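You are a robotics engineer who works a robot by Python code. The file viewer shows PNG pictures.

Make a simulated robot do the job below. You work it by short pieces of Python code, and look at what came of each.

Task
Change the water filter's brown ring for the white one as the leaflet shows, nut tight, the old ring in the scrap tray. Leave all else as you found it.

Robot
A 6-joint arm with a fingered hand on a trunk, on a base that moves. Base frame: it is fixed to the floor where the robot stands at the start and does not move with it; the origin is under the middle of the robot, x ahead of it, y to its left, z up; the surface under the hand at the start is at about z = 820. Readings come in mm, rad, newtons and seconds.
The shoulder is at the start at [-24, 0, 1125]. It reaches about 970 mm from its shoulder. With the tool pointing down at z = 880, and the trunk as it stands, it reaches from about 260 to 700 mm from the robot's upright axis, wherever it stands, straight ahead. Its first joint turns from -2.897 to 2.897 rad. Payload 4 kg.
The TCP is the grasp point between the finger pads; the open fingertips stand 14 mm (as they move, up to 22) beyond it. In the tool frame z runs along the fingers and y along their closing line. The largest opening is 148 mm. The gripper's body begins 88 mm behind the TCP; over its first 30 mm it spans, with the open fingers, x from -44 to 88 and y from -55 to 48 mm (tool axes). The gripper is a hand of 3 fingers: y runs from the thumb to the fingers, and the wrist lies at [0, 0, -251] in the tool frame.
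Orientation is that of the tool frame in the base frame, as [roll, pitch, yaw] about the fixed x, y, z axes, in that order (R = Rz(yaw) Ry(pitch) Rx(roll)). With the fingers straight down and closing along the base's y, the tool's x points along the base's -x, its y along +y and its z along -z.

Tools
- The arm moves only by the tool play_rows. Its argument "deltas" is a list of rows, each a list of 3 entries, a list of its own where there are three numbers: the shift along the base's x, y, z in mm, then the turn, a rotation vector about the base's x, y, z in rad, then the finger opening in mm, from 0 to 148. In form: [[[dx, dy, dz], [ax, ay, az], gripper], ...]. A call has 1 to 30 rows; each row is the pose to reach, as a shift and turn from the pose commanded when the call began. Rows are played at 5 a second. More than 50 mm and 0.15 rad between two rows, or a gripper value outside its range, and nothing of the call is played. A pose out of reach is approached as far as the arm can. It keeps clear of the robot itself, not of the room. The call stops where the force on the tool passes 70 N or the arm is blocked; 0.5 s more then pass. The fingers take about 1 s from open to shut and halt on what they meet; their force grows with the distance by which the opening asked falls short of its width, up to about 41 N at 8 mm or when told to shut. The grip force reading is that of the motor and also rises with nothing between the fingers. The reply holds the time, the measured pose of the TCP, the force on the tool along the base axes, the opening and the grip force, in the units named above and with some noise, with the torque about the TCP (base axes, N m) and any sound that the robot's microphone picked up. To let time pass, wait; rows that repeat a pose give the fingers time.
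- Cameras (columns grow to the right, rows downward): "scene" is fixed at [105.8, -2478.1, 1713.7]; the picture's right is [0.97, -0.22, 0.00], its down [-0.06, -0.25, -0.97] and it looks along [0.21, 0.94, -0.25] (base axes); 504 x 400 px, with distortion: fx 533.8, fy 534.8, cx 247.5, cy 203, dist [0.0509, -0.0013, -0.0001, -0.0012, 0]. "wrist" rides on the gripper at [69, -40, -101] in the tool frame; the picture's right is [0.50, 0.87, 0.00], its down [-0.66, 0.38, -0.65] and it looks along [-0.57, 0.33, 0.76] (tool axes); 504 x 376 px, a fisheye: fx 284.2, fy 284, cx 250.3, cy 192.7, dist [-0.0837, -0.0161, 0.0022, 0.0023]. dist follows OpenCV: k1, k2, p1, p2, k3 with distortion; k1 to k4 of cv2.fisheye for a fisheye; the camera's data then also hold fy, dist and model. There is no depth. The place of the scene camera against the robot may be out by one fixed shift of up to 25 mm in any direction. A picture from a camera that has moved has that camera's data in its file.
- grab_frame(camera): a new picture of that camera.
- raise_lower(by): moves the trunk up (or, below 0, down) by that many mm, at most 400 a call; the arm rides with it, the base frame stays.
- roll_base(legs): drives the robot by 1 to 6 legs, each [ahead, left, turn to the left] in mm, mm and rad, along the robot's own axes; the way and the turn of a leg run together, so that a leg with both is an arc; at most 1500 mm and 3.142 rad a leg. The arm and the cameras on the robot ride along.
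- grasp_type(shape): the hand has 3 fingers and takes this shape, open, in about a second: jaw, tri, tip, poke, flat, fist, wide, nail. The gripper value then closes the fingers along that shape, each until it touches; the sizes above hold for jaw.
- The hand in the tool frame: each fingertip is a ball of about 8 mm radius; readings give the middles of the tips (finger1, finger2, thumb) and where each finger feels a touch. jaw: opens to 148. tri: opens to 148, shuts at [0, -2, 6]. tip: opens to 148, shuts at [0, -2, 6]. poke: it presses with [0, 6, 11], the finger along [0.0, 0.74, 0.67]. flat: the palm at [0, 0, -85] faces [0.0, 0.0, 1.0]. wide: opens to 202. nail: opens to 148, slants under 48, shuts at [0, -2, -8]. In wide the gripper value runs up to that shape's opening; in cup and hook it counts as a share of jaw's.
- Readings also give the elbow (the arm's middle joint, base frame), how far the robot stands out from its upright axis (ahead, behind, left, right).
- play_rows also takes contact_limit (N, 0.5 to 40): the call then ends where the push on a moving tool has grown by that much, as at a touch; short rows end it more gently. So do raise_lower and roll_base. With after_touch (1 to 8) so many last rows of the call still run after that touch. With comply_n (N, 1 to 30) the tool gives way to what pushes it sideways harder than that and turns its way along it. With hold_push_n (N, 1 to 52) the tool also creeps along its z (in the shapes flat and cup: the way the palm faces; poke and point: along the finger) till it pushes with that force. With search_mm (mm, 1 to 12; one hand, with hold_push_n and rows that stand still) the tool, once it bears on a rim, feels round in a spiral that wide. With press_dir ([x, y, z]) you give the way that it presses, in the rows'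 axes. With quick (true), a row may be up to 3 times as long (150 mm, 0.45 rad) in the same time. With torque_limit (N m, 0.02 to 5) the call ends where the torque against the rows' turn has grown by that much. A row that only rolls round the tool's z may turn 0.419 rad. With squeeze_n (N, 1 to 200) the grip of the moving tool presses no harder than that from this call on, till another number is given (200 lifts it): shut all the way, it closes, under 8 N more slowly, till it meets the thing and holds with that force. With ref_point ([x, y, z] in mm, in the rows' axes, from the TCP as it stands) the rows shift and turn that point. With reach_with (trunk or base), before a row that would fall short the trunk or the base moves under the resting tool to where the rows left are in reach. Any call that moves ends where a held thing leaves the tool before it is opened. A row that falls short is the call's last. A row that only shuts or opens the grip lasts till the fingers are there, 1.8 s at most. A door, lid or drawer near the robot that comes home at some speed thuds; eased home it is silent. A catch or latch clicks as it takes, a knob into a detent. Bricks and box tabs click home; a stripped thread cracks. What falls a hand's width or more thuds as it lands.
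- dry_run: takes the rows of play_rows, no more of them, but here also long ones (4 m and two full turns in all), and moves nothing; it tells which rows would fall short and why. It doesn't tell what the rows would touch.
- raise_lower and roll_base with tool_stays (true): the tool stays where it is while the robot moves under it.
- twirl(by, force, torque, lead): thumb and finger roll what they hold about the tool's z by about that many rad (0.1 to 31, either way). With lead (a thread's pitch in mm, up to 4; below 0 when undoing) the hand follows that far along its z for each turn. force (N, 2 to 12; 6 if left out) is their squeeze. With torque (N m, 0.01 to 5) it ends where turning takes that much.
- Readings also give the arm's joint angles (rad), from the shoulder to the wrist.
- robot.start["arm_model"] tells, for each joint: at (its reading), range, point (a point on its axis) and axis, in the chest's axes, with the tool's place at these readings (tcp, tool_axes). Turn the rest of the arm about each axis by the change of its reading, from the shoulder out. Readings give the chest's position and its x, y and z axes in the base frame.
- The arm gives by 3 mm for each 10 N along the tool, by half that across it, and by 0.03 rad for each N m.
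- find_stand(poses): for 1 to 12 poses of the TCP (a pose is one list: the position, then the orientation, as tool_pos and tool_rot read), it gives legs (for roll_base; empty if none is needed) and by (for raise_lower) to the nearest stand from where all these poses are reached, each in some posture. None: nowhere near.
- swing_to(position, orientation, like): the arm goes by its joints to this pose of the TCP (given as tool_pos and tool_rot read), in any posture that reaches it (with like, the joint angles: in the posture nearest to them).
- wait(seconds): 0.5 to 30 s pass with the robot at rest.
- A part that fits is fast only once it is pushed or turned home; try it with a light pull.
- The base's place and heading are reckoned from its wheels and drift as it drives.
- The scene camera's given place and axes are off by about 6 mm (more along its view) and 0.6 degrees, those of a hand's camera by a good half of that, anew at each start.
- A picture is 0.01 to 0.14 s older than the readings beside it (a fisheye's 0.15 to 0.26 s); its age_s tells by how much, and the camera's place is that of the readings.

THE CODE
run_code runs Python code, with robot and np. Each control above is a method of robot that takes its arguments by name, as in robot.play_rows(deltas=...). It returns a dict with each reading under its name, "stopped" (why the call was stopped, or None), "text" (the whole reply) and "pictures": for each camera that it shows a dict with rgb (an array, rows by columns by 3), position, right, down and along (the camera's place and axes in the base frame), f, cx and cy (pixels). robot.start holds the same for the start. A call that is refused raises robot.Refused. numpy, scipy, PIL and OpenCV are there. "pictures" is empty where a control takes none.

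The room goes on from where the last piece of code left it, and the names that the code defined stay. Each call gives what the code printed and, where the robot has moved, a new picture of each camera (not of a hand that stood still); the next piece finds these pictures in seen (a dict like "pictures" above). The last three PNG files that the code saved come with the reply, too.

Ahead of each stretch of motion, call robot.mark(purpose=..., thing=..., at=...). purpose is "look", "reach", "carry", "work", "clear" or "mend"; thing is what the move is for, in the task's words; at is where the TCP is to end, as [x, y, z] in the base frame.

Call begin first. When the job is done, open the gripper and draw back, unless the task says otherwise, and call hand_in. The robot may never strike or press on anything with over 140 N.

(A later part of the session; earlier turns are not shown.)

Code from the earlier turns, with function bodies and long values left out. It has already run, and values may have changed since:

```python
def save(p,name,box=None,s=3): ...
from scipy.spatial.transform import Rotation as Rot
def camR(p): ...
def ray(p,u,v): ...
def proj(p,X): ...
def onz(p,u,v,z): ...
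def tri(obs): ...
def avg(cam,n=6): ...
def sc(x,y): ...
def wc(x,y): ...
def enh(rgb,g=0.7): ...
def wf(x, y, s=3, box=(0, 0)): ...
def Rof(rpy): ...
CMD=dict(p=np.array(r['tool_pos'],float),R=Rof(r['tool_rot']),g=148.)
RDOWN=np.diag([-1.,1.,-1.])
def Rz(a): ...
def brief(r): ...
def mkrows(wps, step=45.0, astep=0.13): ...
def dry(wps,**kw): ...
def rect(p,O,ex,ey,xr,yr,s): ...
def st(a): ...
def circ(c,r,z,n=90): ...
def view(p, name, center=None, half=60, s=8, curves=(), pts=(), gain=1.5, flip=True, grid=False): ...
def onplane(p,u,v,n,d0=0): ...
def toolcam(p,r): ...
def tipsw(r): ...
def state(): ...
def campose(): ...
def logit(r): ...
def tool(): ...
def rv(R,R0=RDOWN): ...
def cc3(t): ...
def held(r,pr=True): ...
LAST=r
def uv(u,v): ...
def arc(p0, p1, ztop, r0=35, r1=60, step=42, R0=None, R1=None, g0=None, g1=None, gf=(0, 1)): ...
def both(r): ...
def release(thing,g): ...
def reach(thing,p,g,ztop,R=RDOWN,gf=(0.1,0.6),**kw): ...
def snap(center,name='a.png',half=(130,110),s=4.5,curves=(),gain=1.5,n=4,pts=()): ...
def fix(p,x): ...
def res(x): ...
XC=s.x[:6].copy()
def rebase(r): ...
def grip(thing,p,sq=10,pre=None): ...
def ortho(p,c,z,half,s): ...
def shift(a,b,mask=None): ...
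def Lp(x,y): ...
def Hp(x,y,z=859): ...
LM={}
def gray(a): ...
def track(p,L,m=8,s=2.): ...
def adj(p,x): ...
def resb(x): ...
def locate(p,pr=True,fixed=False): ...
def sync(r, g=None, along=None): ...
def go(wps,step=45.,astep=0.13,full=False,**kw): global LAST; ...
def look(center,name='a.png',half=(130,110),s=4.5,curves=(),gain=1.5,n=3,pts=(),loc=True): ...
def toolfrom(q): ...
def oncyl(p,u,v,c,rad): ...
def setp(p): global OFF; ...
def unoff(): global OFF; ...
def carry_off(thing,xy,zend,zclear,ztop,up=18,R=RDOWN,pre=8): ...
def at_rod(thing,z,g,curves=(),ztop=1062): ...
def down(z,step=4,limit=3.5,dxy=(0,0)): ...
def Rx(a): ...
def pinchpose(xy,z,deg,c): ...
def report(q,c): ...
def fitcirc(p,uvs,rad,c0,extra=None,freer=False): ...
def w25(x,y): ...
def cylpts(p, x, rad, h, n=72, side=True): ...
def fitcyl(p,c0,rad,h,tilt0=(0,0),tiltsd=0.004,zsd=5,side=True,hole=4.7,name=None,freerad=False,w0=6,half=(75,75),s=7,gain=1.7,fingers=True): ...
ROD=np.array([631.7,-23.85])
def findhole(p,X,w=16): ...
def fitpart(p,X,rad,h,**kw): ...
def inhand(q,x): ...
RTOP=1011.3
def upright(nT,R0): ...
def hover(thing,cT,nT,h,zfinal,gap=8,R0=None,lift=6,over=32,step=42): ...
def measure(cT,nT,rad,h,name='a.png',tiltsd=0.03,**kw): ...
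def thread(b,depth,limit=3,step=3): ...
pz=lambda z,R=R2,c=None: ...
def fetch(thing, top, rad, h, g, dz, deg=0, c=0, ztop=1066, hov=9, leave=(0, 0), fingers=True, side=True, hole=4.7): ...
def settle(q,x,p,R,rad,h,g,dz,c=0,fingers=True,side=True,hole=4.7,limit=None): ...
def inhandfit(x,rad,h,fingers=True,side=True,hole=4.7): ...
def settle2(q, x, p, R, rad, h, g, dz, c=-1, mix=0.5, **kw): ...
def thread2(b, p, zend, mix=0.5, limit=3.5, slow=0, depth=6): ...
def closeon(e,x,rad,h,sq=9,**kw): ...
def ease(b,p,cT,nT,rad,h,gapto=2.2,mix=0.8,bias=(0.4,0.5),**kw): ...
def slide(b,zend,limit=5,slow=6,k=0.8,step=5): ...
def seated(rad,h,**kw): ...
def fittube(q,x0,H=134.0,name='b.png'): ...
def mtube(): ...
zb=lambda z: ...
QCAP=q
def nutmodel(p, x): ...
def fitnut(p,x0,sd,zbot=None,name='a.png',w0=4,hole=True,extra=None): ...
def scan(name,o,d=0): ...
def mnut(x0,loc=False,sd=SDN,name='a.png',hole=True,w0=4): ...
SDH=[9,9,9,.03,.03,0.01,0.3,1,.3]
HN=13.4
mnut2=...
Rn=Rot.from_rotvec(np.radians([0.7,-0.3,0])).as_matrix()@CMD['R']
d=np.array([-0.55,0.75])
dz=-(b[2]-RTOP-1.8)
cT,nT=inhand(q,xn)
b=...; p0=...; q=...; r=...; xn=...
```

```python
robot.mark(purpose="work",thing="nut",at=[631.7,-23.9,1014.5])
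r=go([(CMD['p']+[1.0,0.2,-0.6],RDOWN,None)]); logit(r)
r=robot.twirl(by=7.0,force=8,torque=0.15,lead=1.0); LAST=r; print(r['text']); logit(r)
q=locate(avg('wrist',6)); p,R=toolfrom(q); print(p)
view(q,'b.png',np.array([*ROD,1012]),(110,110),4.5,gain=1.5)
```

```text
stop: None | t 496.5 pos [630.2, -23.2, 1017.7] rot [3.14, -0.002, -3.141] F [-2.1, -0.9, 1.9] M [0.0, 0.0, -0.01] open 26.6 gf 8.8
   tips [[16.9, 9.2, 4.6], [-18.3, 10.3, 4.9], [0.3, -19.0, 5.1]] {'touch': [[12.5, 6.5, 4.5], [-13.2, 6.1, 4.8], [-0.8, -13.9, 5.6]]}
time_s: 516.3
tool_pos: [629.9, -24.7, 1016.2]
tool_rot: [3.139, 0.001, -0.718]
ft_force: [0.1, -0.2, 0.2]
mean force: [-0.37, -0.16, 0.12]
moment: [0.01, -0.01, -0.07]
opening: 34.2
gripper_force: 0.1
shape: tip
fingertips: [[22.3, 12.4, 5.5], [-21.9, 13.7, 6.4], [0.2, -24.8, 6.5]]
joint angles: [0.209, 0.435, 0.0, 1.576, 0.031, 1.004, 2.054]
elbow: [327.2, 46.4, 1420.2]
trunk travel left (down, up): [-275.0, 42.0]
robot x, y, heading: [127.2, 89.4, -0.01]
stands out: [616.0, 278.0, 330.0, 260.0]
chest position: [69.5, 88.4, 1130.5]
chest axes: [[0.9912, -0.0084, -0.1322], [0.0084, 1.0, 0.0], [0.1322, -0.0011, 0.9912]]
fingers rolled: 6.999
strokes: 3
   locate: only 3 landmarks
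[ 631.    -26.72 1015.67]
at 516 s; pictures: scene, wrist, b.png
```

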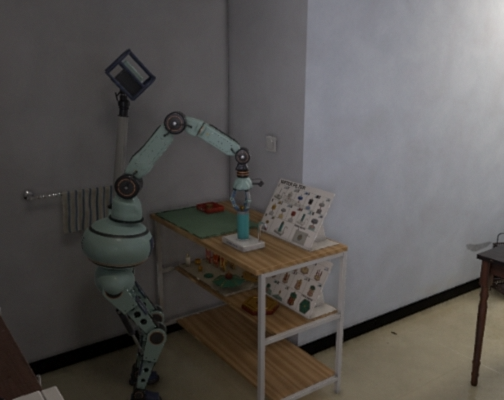

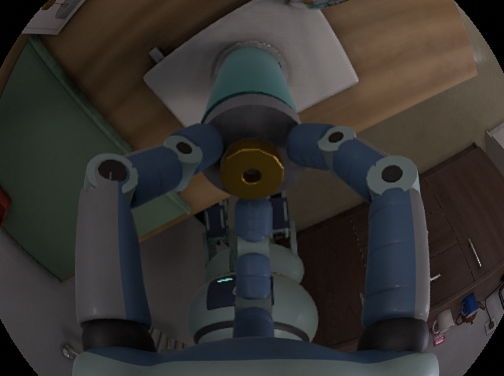

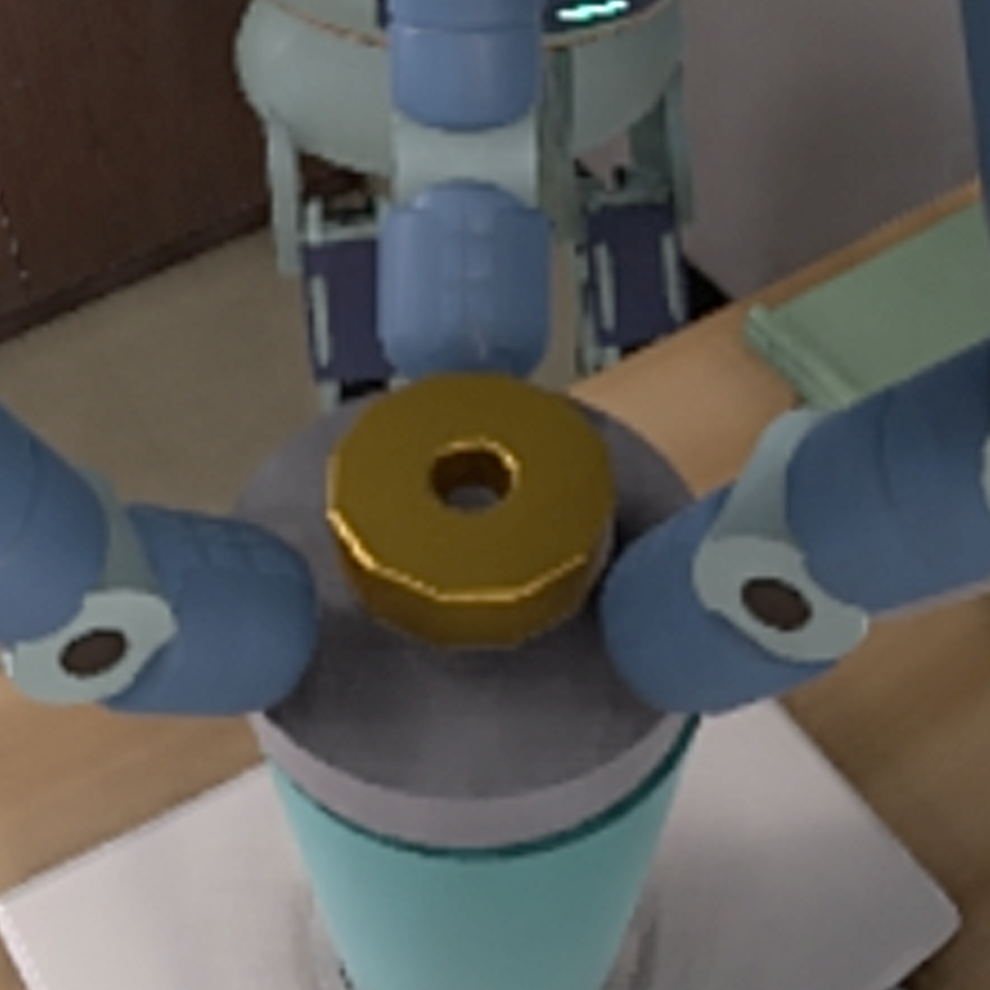

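```python
def nutstate(name='a.png',zn=1015.5):
    q=fix(avg('wrist',8),XC); p,R=toolfrom(q)
    u,v=findhole(q,np.array([*(p+R@np.array([-0.5,0.5,0]))[:2],zn])); c0=onz(q,u,v,zn); best=None
    xs=[fitnut(q,[*c0,0,0,15.2,9.4,ph,4.3],[9,9,9,.003,.003,0.01,0.3,1,.3],name=None,w0=5,hole=False) for ph in (0,0.17,0.35)]
    xn=np.array(sorted(xs,key=lambda a:a[2])[1])
    xn=fitnut(q,xn,[9,9,9,.003,.003,0.01,0.3,1,.3],name=name,w0=3,hole=False)
    xc=fitcyl(q,np.array([xn[0]-0.7,xn[1]-0.5,998.8+(p[2]-LAST['tool_pos'][2])]),29.2,14.2,zsd=4,hole=None,w0=6,name='b.png',half=(90,90),s=6)
    print('tool',p,'nut in tool',R.T@(xn[:3]-p),'nut - cap',xn[:3]-xc[:3]); return q,xn,xc,p,R
q,xn,xc,p,R=nutstate()
```

```text
nut top [ 632.42  -26.27 1016.42] tilt [-0.06  0.11] R 15.20 h 9.30 phase 1.4 hole 4.30 n 55 med 0.31
   nut top [ 632.46  -26.31 1016.45] tilt [-0.03  0.11] R 15.20 h 9.25 phase 2.2 hole 4.30 n 55 med 0.27
   nut top [ 633.82  -26.64 1018.64] tilt [-0.01  0.14] R 15.20 h 9.21 phase 17.4 hole 4.30 n 53 med 0.45
   nut top [ 632.44  -26.31 1016.41] tilt [-0.06  0.2 ] R 15.20 h 9.23 phase 2.3 hole 4.30 n 55 med 0.28
   fit top [631.29 -27.04 998.4 ] tilt deg [-0.11 -0.12] r 29.20 h 18.8 hole 4.70 n 64 inl 58 med 0.09
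tool [ 631.    -26.72 1015.67] nut in tool [ 0.81 -1.25 -0.74] nut - cap [ 1.15  0.73 18.01]
at 516 s; pictures: a.png, b.png
```

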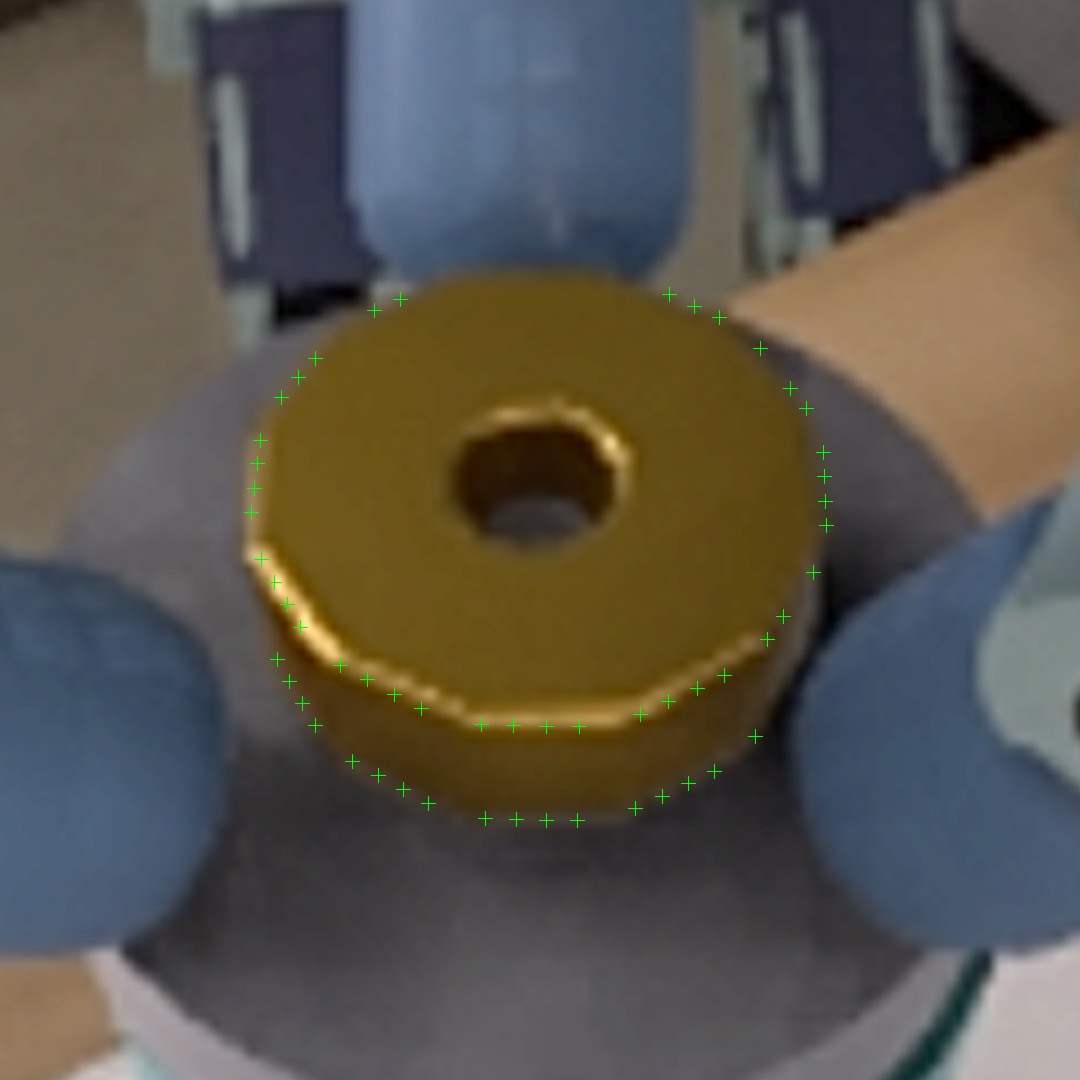

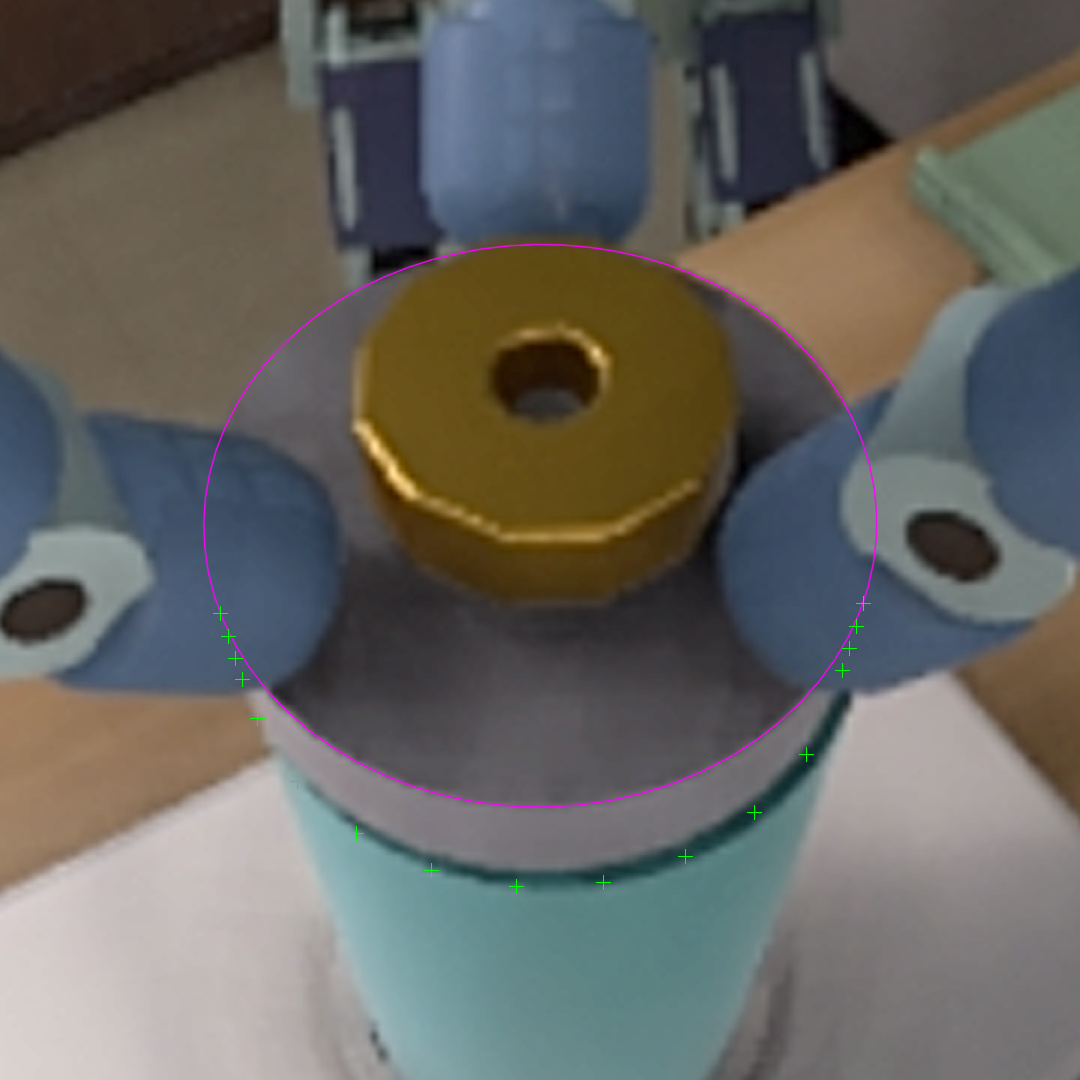

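```python
robot.mark(purpose="work",thing="nut",at=[631.0,-24.3,1014.5])
r=robot.twirl(by=26.0,force=9,torque=0.15,lead=0.45); LAST=r; print(r['text']); logit(r)
q,xn,xc,p,R=nutstate(zn=1012.5)
```

```text
time_s: 590.9
tool_pos: [630.9, -24.3, 1014.1]
tool_rot: [3.136, -0.002, -0.444]
ft_force: [0.4, -0.4, 0.4]
mean force: [-0.59, 0.01, 0.49]
moment: [0.02, -0.02, 0.0]
opening: 33.0
gripper_force: 0.1
shape: tip
fingertips: [[21.2, 10.9, 4.6], [-17.1, 13.9, 4.6], [0.2, -23.6, 4.9]]
touch: [-, -, [1.7, -26.1, 15.2]]
joint angles: [0.208, 0.438, 0.0, 1.58, 0.026, 0.995, 1.785]
elbow: [328.5, 47.4, 1420.7]
trunk travel left (down, up): [-275.0, 42.0]
robot x, y, heading: [127.2, 89.4, -0.01]
stands out: [616.0, 278.0, 330.0, 260.0]
chest position: [69.5, 88.4, 1130.5]
chest axes: [[0.9912, -0.0084, -0.1322], [0.0084, 1.0, 0.0], [0.1322, -0.0011, 0.9912]]
fingers rolled: 18.64
strokes: 8
stopped: the twist at the wrist rose to the torque asked for
   nut top [ 633.17  -25.57 1012.9 ] tilt [-0.12  0.11] R 15.20 h 9.11 phase -6.2 hole 4.30 n 52 med 0.24
   nut top [ 633.8   -25.57 1013.71] tilt [-0.15  0.05] R 15.20 h 9.09 phase -4.4 hole 4.30 n 51 med 0.19
   nut top [ 633.13  -25.58 1012.8 ] tilt [-0.13  0.07] R 15.20 h 9.11 phase 24.1 hole 4.30 n 50 med 0.25
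   nut top [ 633.18  -25.54 1012.85] tilt [-0.24  0.15] R 15.20 h 9.01 phase -6.1 hole 4.30 n 51 med 0.28
code70:10: RuntimeWarning: invalid value encountered in arccos
  v=Rm.T@(p['position']-c); az=np.arctan2(v[1],v[0]); da=np.arccos(rad/np.hypot(v[0],v[1]))
   fit top [ 635.04  -25.27 1000.98] tilt deg [ 0.03 -1.87] r 29.20 h 14.8 hole 4.70 n 66 inl 58 med 0.13
tool [ 632.14  -25.38 1013.53] nut in tool [ 1.01 -0.3   0.68] nut - cap [-1.86 -0.28 11.87]
at 591 s; pictures: scene, wrist, a.png, b.png
```

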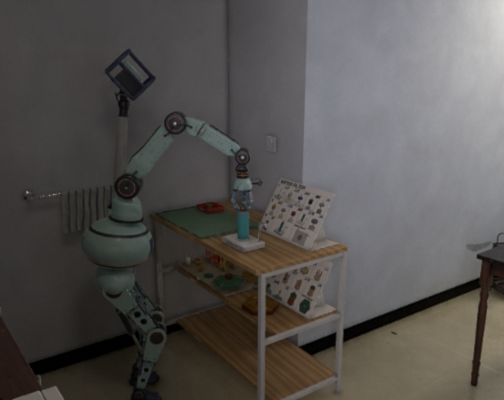

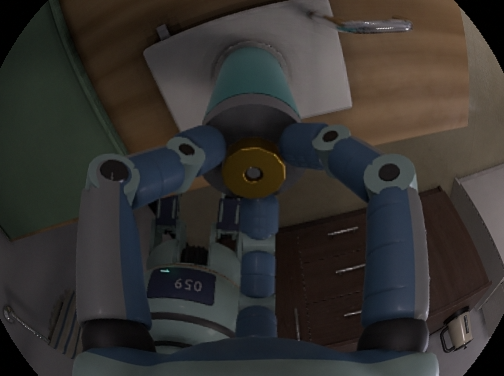

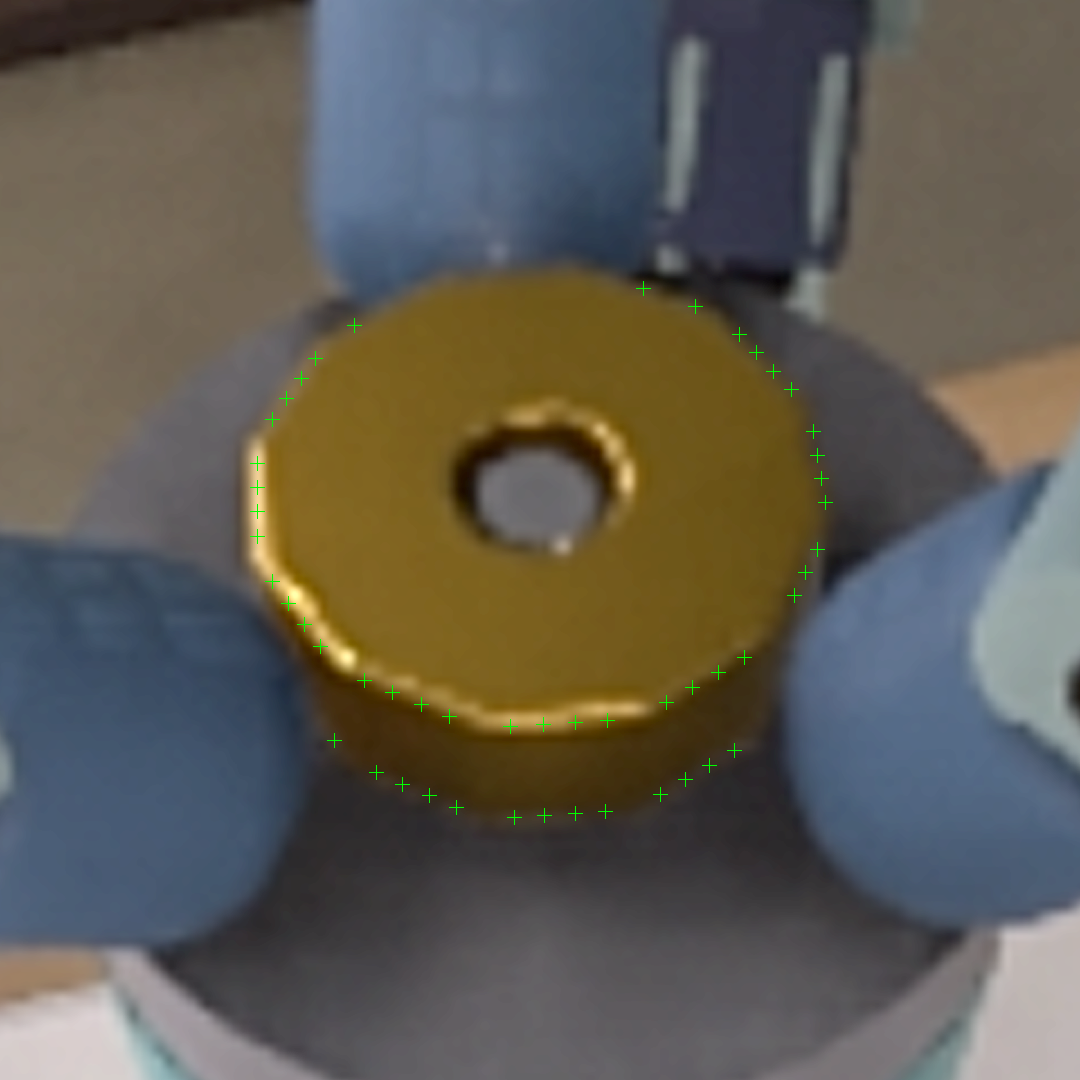

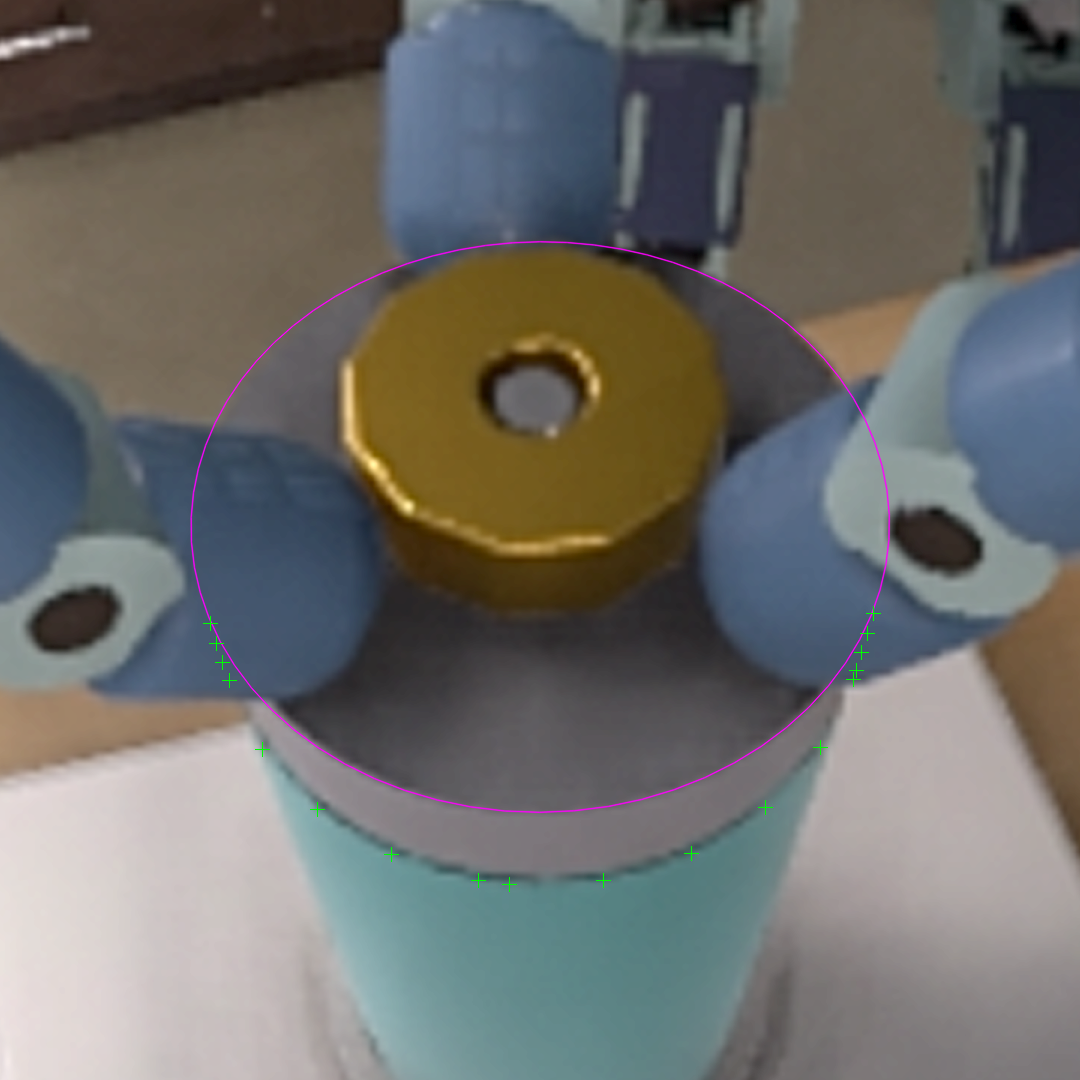

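```python
OFF=np.zeros(3); CMD.update(p=np.array(LAST['tool_pos'],float),R=Rof(LAST['tool_rot']),g=33.)
robot.mark(purpose="work",thing="nut",at=[631.8,-24.1,1015.1])
r=go([(CMD['p']+[0.9,0.2,1.0],None,30),(None,None,0)],squeeze_n=22); logit(r); print(r['text'])
qa=fix(avg('wrist',6),XC); xa=fitnut(qa,xn,[3,3,3,.003,.003,0.01,0.3,1,.3],name='b.png',w0=4,hole=False)
if all(t is not None and t[2]<10 for t in r['touch']):
    R0=CMD['R'].copy(); y0=r['tool_rot'][2]
    w=[(None,Rot.from_rotvec([0,0,-0.04*k]).as_matrix()@R0,0) for k in range(1,19)]
    r=go(w,torque_limit=0.3,full=True); logit(r); print('hand turned',r['tool_rot'][2]-y0)
    qb=fix(avg('wrist',6),XC); xs=[fitnut(qb,[*xa[:7],xa[7]-k,4.3],[3,3,3,.003,.003,0.01,0.3,1,.3],name='a.png',w0=4,hole=False) for k in (0.3,0.15,0)]
```

```text
stop: None | t 591.9 pos [630.9, -23.3, 1012.4] rot [3.136, 0.0, -0.444] F [-2.5, 0.7, 0.8] M [0.0, 0.02, 0.01] open 30.3 gf 21.8
   tips [[17.1, 9.8, 4.3], [-15.7, 8.8, 3.2], [-0.1, -19.1, 4.2]] {'touch': [[12.1, 6.2, 4.2], [-11.4, 7.1, 3.7], [1.2, -15.4, 3.9]]}
time_s: 591.9
tool_pos: [630.9, -23.3, 1012.4]
tool_rot: [3.136, 0.0, -0.444]
ft_force: [-2.5, 0.7, 0.8]
moment: [0.0, 0.02, 0.01]
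opening: 30.3
gripper_force: 21.8
shape: tip
fingertips: [[17.1, 9.8, 4.3], [-15.7, 8.8, 3.2], [-0.1, -19.1, 4.2]]
touch: [[12.1, 6.2, 4.2], [-11.4, 7.1, 3.7], [1.2, -15.4, 3.9]]
joint angles: [0.206, 0.44, 0.0, 1.58, 0.026, 0.997, 1.785]
elbow: [328.4, 47.6, 1421.4]
joints allow a turn about the tool's z of: [1.222, -4.712]
trunk travel left (down, up): [-275.0, 42.0]
robot x, y, heading: [127.1, 89.5, -0.01]
stands out: [616.0, 278.0, 330.0, 260.0]
chest position: [69.3, 88.4, 1130.5]
chest axes: [[0.9912, -0.0083, -0.1321], [0.0084, 1.0, 0.0], [0.1321, -0.0011, 0.9912]]
   nut top [ 632.25  -25.59 1011.97] tilt [-0.23  0.09] R 15.20 h 9.24 phase -4.8 hole 4.30 n 38 med 0.20
time_s: 597.9
tool_pos: [631.7, -22.6, 1013.3]
tool_rot: [3.135, 0.002, -1.093]
ft_force: [0.3, 0.1, 0.8]
moment: [0.0, -0.03, 0.28]
opening: 30.3
gripper_force: 21.9
shape: tip
fingertips: [[17.5, 9.6, 3.5], [-15.1, 9.9, 3.7], [-0.1, -19.1, 4.2]]
touch: [[12.9, 7.8, 4.0], [-10.3, 8.7, 4.2], [0.7, -15.4, 4.0]]
joint angles: [0.204, 0.442, 0.0, 1.576, 0.03, 1.0, 2.438]
elbow: [332.4, 46.1, 1421.3]
joints allow a turn about the tool's z of: [0.524, -5.411]
trunk travel left (down, up): [-275.0, 42.0]
robot x, y, heading: [127.1, 89.4, -0.01]
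stands out: [603.0, 278.0, 331.0, 260.0]
chest position: [69.5, 88.4, 1130.5]
chest axes: [[0.9912, -0.0085, -0.1322], [0.0086, 1.0, -0.0001], [0.1322, -0.0011, 0.9912]]
stopped in row 18: the torque grew by the amount asked; the commanded pose is now the measured one
hand turned -0.649
   nut top [ 632.4   -26.1  1014.36] tilt [-0.24  0.13] R 15.20 h 9.02 phase -14.6 hole 4.30 n 36 med 0.24
   nut top [ 631.97  -25.87 1013.77] tilt [-0.26  0.18] R 15.20 h 9.06 phase -5.5 hole 4.30 n 36 med 0.15
   nut top [ 632.03  -25.94 1013.87] tilt [-0.26  0.15] R 15.20 h 9.02 phase -5.3 hole 4.30 n 35 med 0.16
at 598 s; pictures: scene, wrist, b.png, a.png
```

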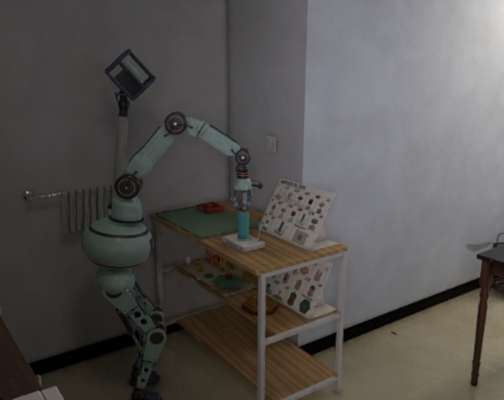

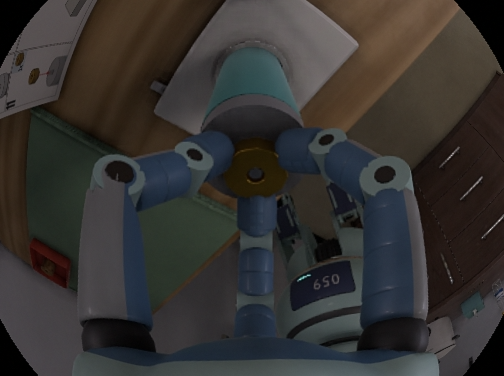

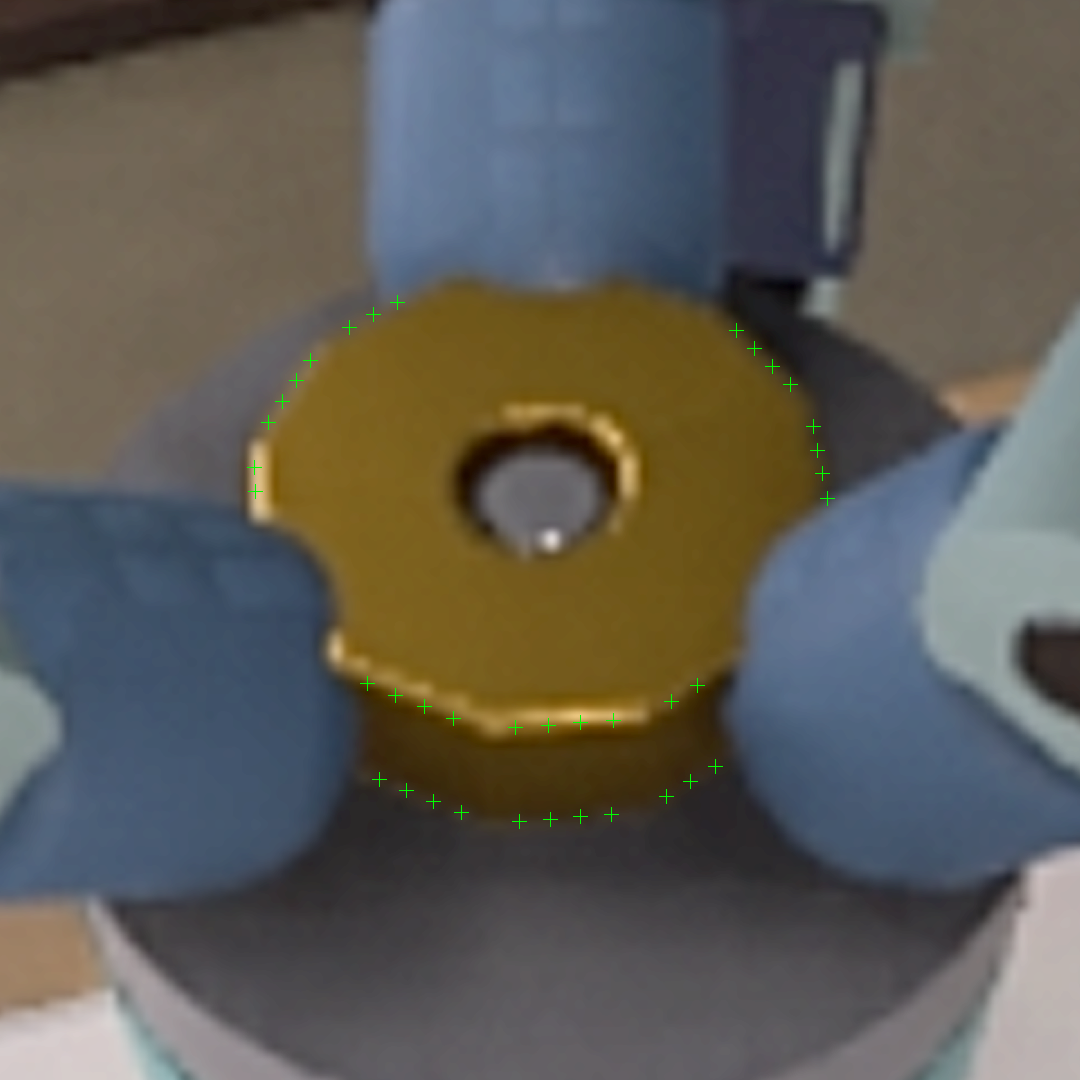

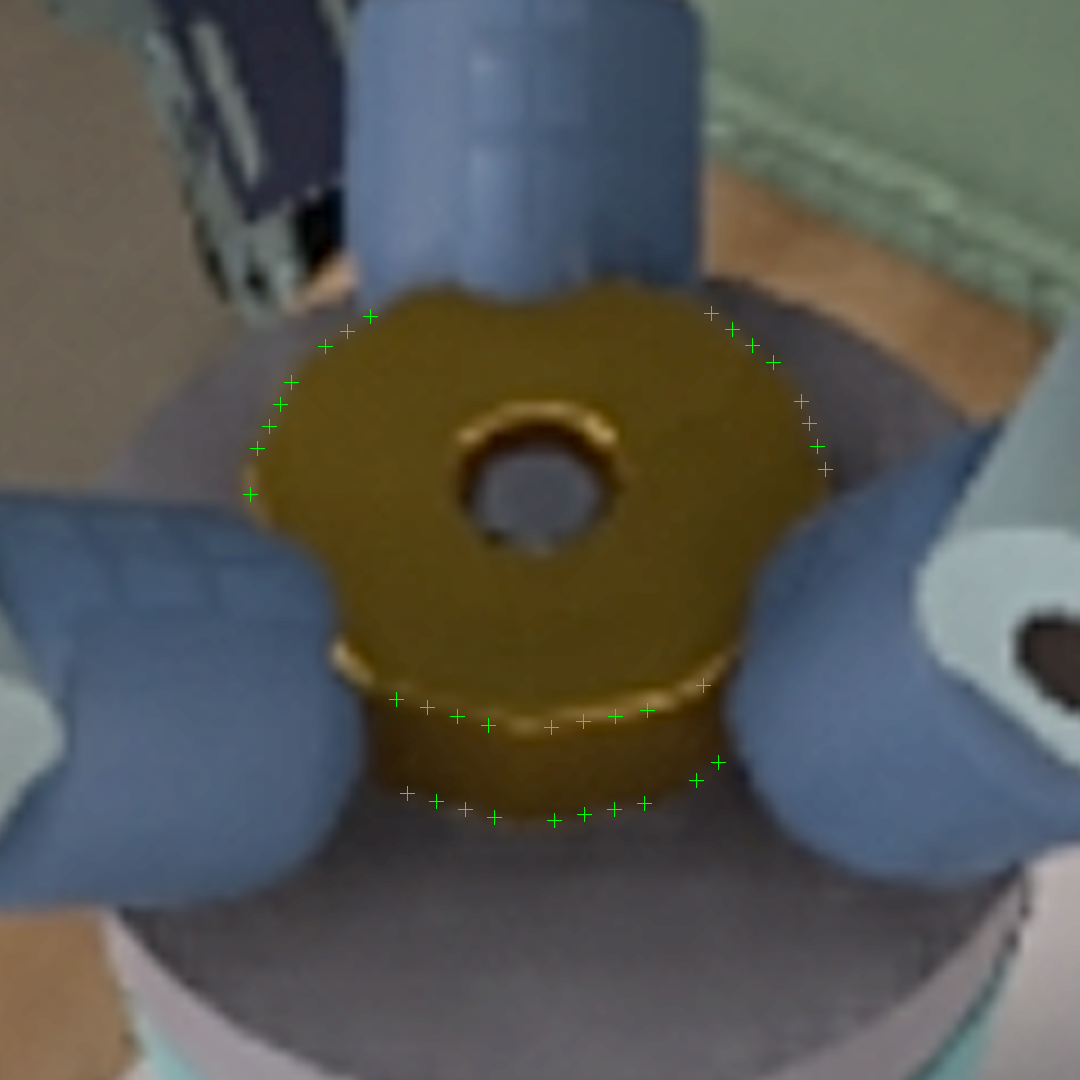

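```python
CMD.update(p=np.array([631.6,-23.6,1013.8]),R=Rof(LAST['tool_rot']),g=0.)
robot.mark(purpose="work",thing="nut",at=[631.7,-23.6,1013.8])
R0=CMD['R'].copy(); y0=LAST['tool_rot'][2]; xb=xs[-1]
w=[(None,Rot.from_rotvec([0,0,-0.035*k]).as_matrix()@R0,0) for k in range(1,9)]
r=go(w,torque_limit=0.15,full=True); logit(r); print('hand turned deg',np.degrees(r['tool_rot'][2]-y0))
qb=fix(avg('wrist',6),XC); xs2=[fitnut(qb,[*xb[:7],xb[7]-k,4.3],[3,3,3,.003,.003,0.01,0.3,1,.3],name=nm,w0=4,hole=False) for k,nm in ((0.25,'a.png'),(0.12,None),(0,'b.png'))]
```

```text
time_s: 600.8
tool_pos: [631.1, -26.1, 1012.5]
tool_rot: [3.137, 0.003, -1.376]
ft_force: [2.1, -4.2, 0.3]
moment: [0.07, 0.03, 0.26]
opening: 29.6
gripper_force: 22.6
shape: tip
fingertips: [[16.9, 7.4, 3.8], [-15.7, 12.3, 4.2], [-0.1, -19.1, 4.2]]
touch: [[11.8, 6.7, 3.7], [-10.3, 9.4, 4.3], [-1.0, -14.9, 4.0]]
joint angles: [0.209, 0.442, 0.0, 1.576, 0.033, 0.998, 2.712]
elbow: [329.9, 48.6, 1419.2]
joints allow a turn about the tool's z of: [0.175, -5.585]
trunk travel left (down, up): [-275.0, 42.0]
robot x, y, heading: [127.2, 89.4, -0.01]
stands out: [585.0, 278.0, 330.0, 260.0]
chest position: [67.8, 88.1, 1129.5]
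chest axes: [[0.9911, -0.0083, -0.1326], [0.0085, 1.0, 0.0005], [0.1326, -0.0016, 0.9912]]
hand turned deg -16.214705602202294
   nut top [ 631.16  -25.97 1012.56] tilt [-0.25  0.15] R 15.20 h 9.03 phase -8.6 hole 4.30 n 32 med 0.15
   nut top [ 631.19  -25.98 1012.58] tilt [-0.26  0.18] R 15.20 h 8.93 phase -8.0 hole 4.30 n 33 med 0.12
   nut top [ 631.19  -25.99 1012.59] tilt [-0.25  0.18] R 15.20 h 8.92 phase -8.0 hole 4.30 n 33 med 0.12
at 601 s; pictures: scene, wrist, a.png, b.png
```

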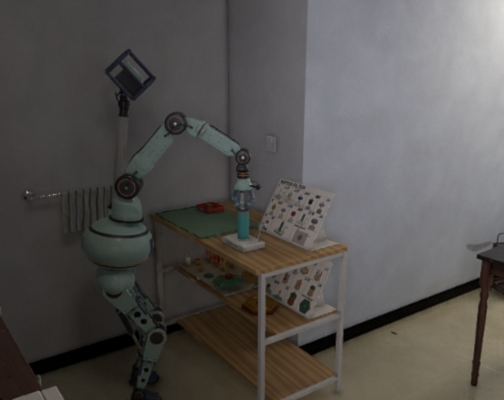

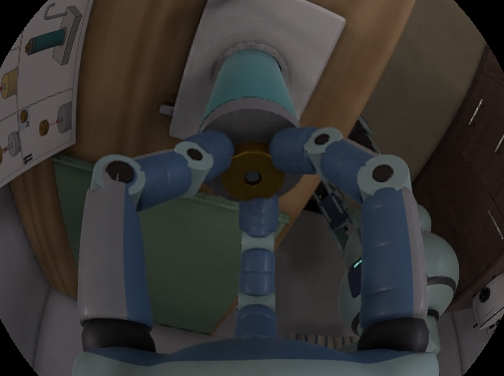

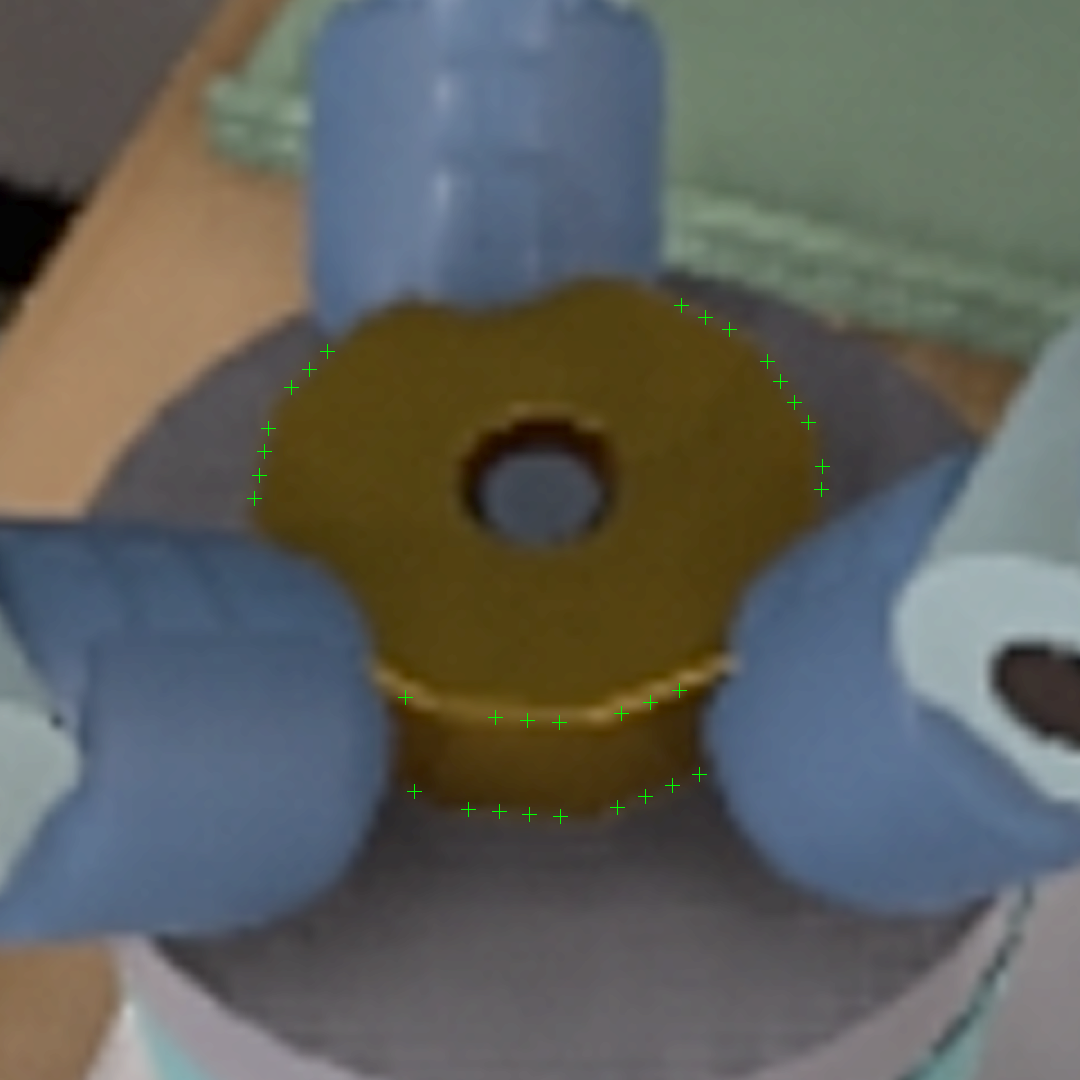

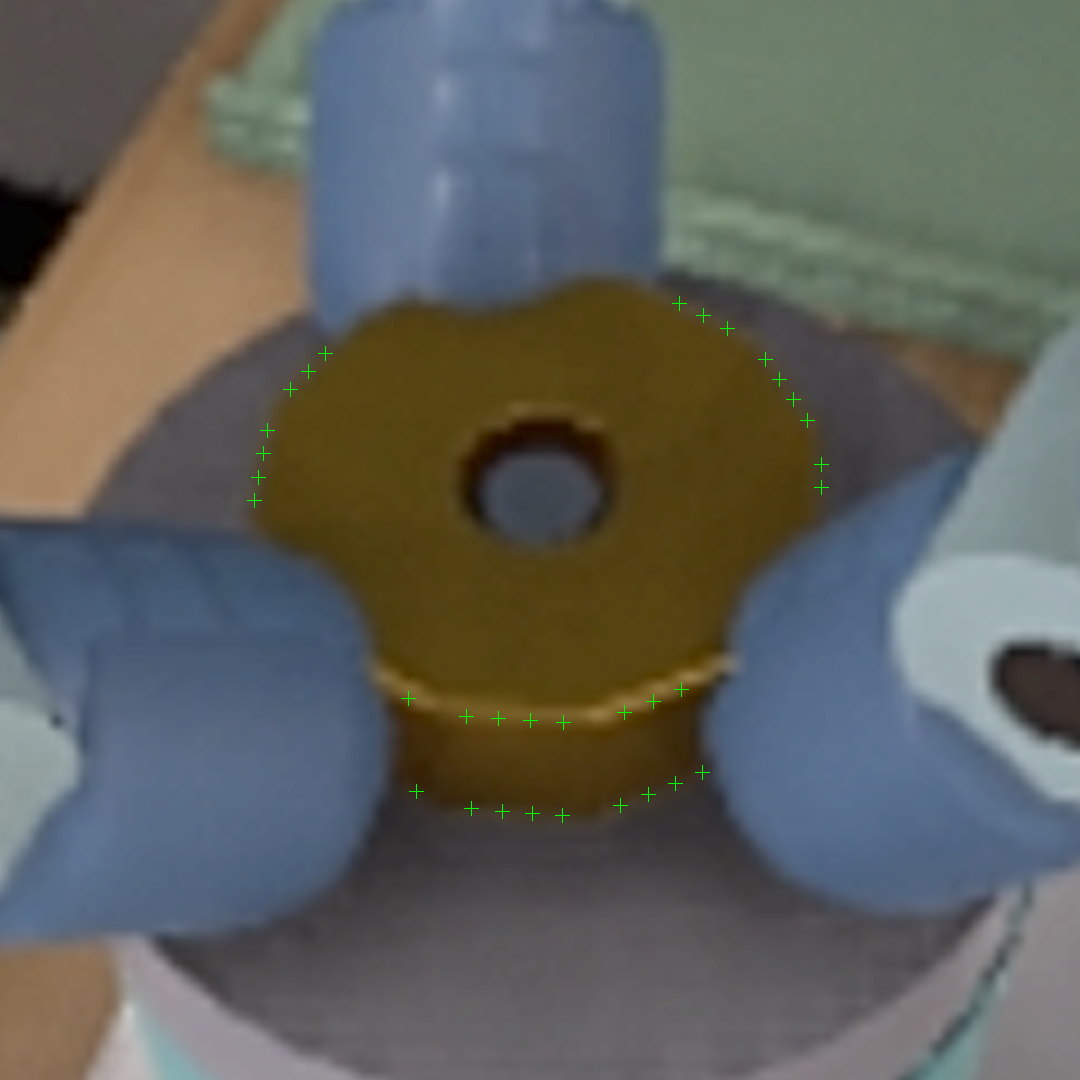

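```python
for k in ('FL','FR','BL','fb','ftop','tap','matfar','matnear'): print(k,LM[k]['X'])
q=fix(avg('wrist',8),XC)
FL,FR_,BL_=LM['FL']['X'],LM['FR']['X'],LM['BL']['X']; BR_=FR_+BL_-FL
t=np.linspace(0,1,30)[:,None]; cs=[A+(B-A)*t for A,B in ((FL,FR_),(FR_,BR_),(BR_,BL_),(BL_,FL))]
view(q,'a.png',(255,100),(120,100),4.5,curves=cs,gain=1.7,pts=[LM[k]['X'] for k in ('matfar','matnear','fb')])
view(QCAP,'b.png',(255,100),(130,100),4.2,curves=cs,gain=1.5,pts=[LM[k]['X'] for k in ('matfar','matnear','fb')])
s=avg('scene',16); view(s,'c.png',np.array([*ROD,920.]),(36,36),13,gain=1.8)
```

```text
FL [540.07  36.37 849.02]
FR [ 608.05 -132.62  847.93]
BL [651.95  84.38 848.9 ]
fb [846.3   24.34 847.01]
ftop [861.4   60.39 894.27]
tap [867.26  20.71 877.79]
matfar [791.11 246.78 829.6 ]
matnear [442.38 105.3  828.76]
at 601 s; pictures: a.png, b.png, c.png
```

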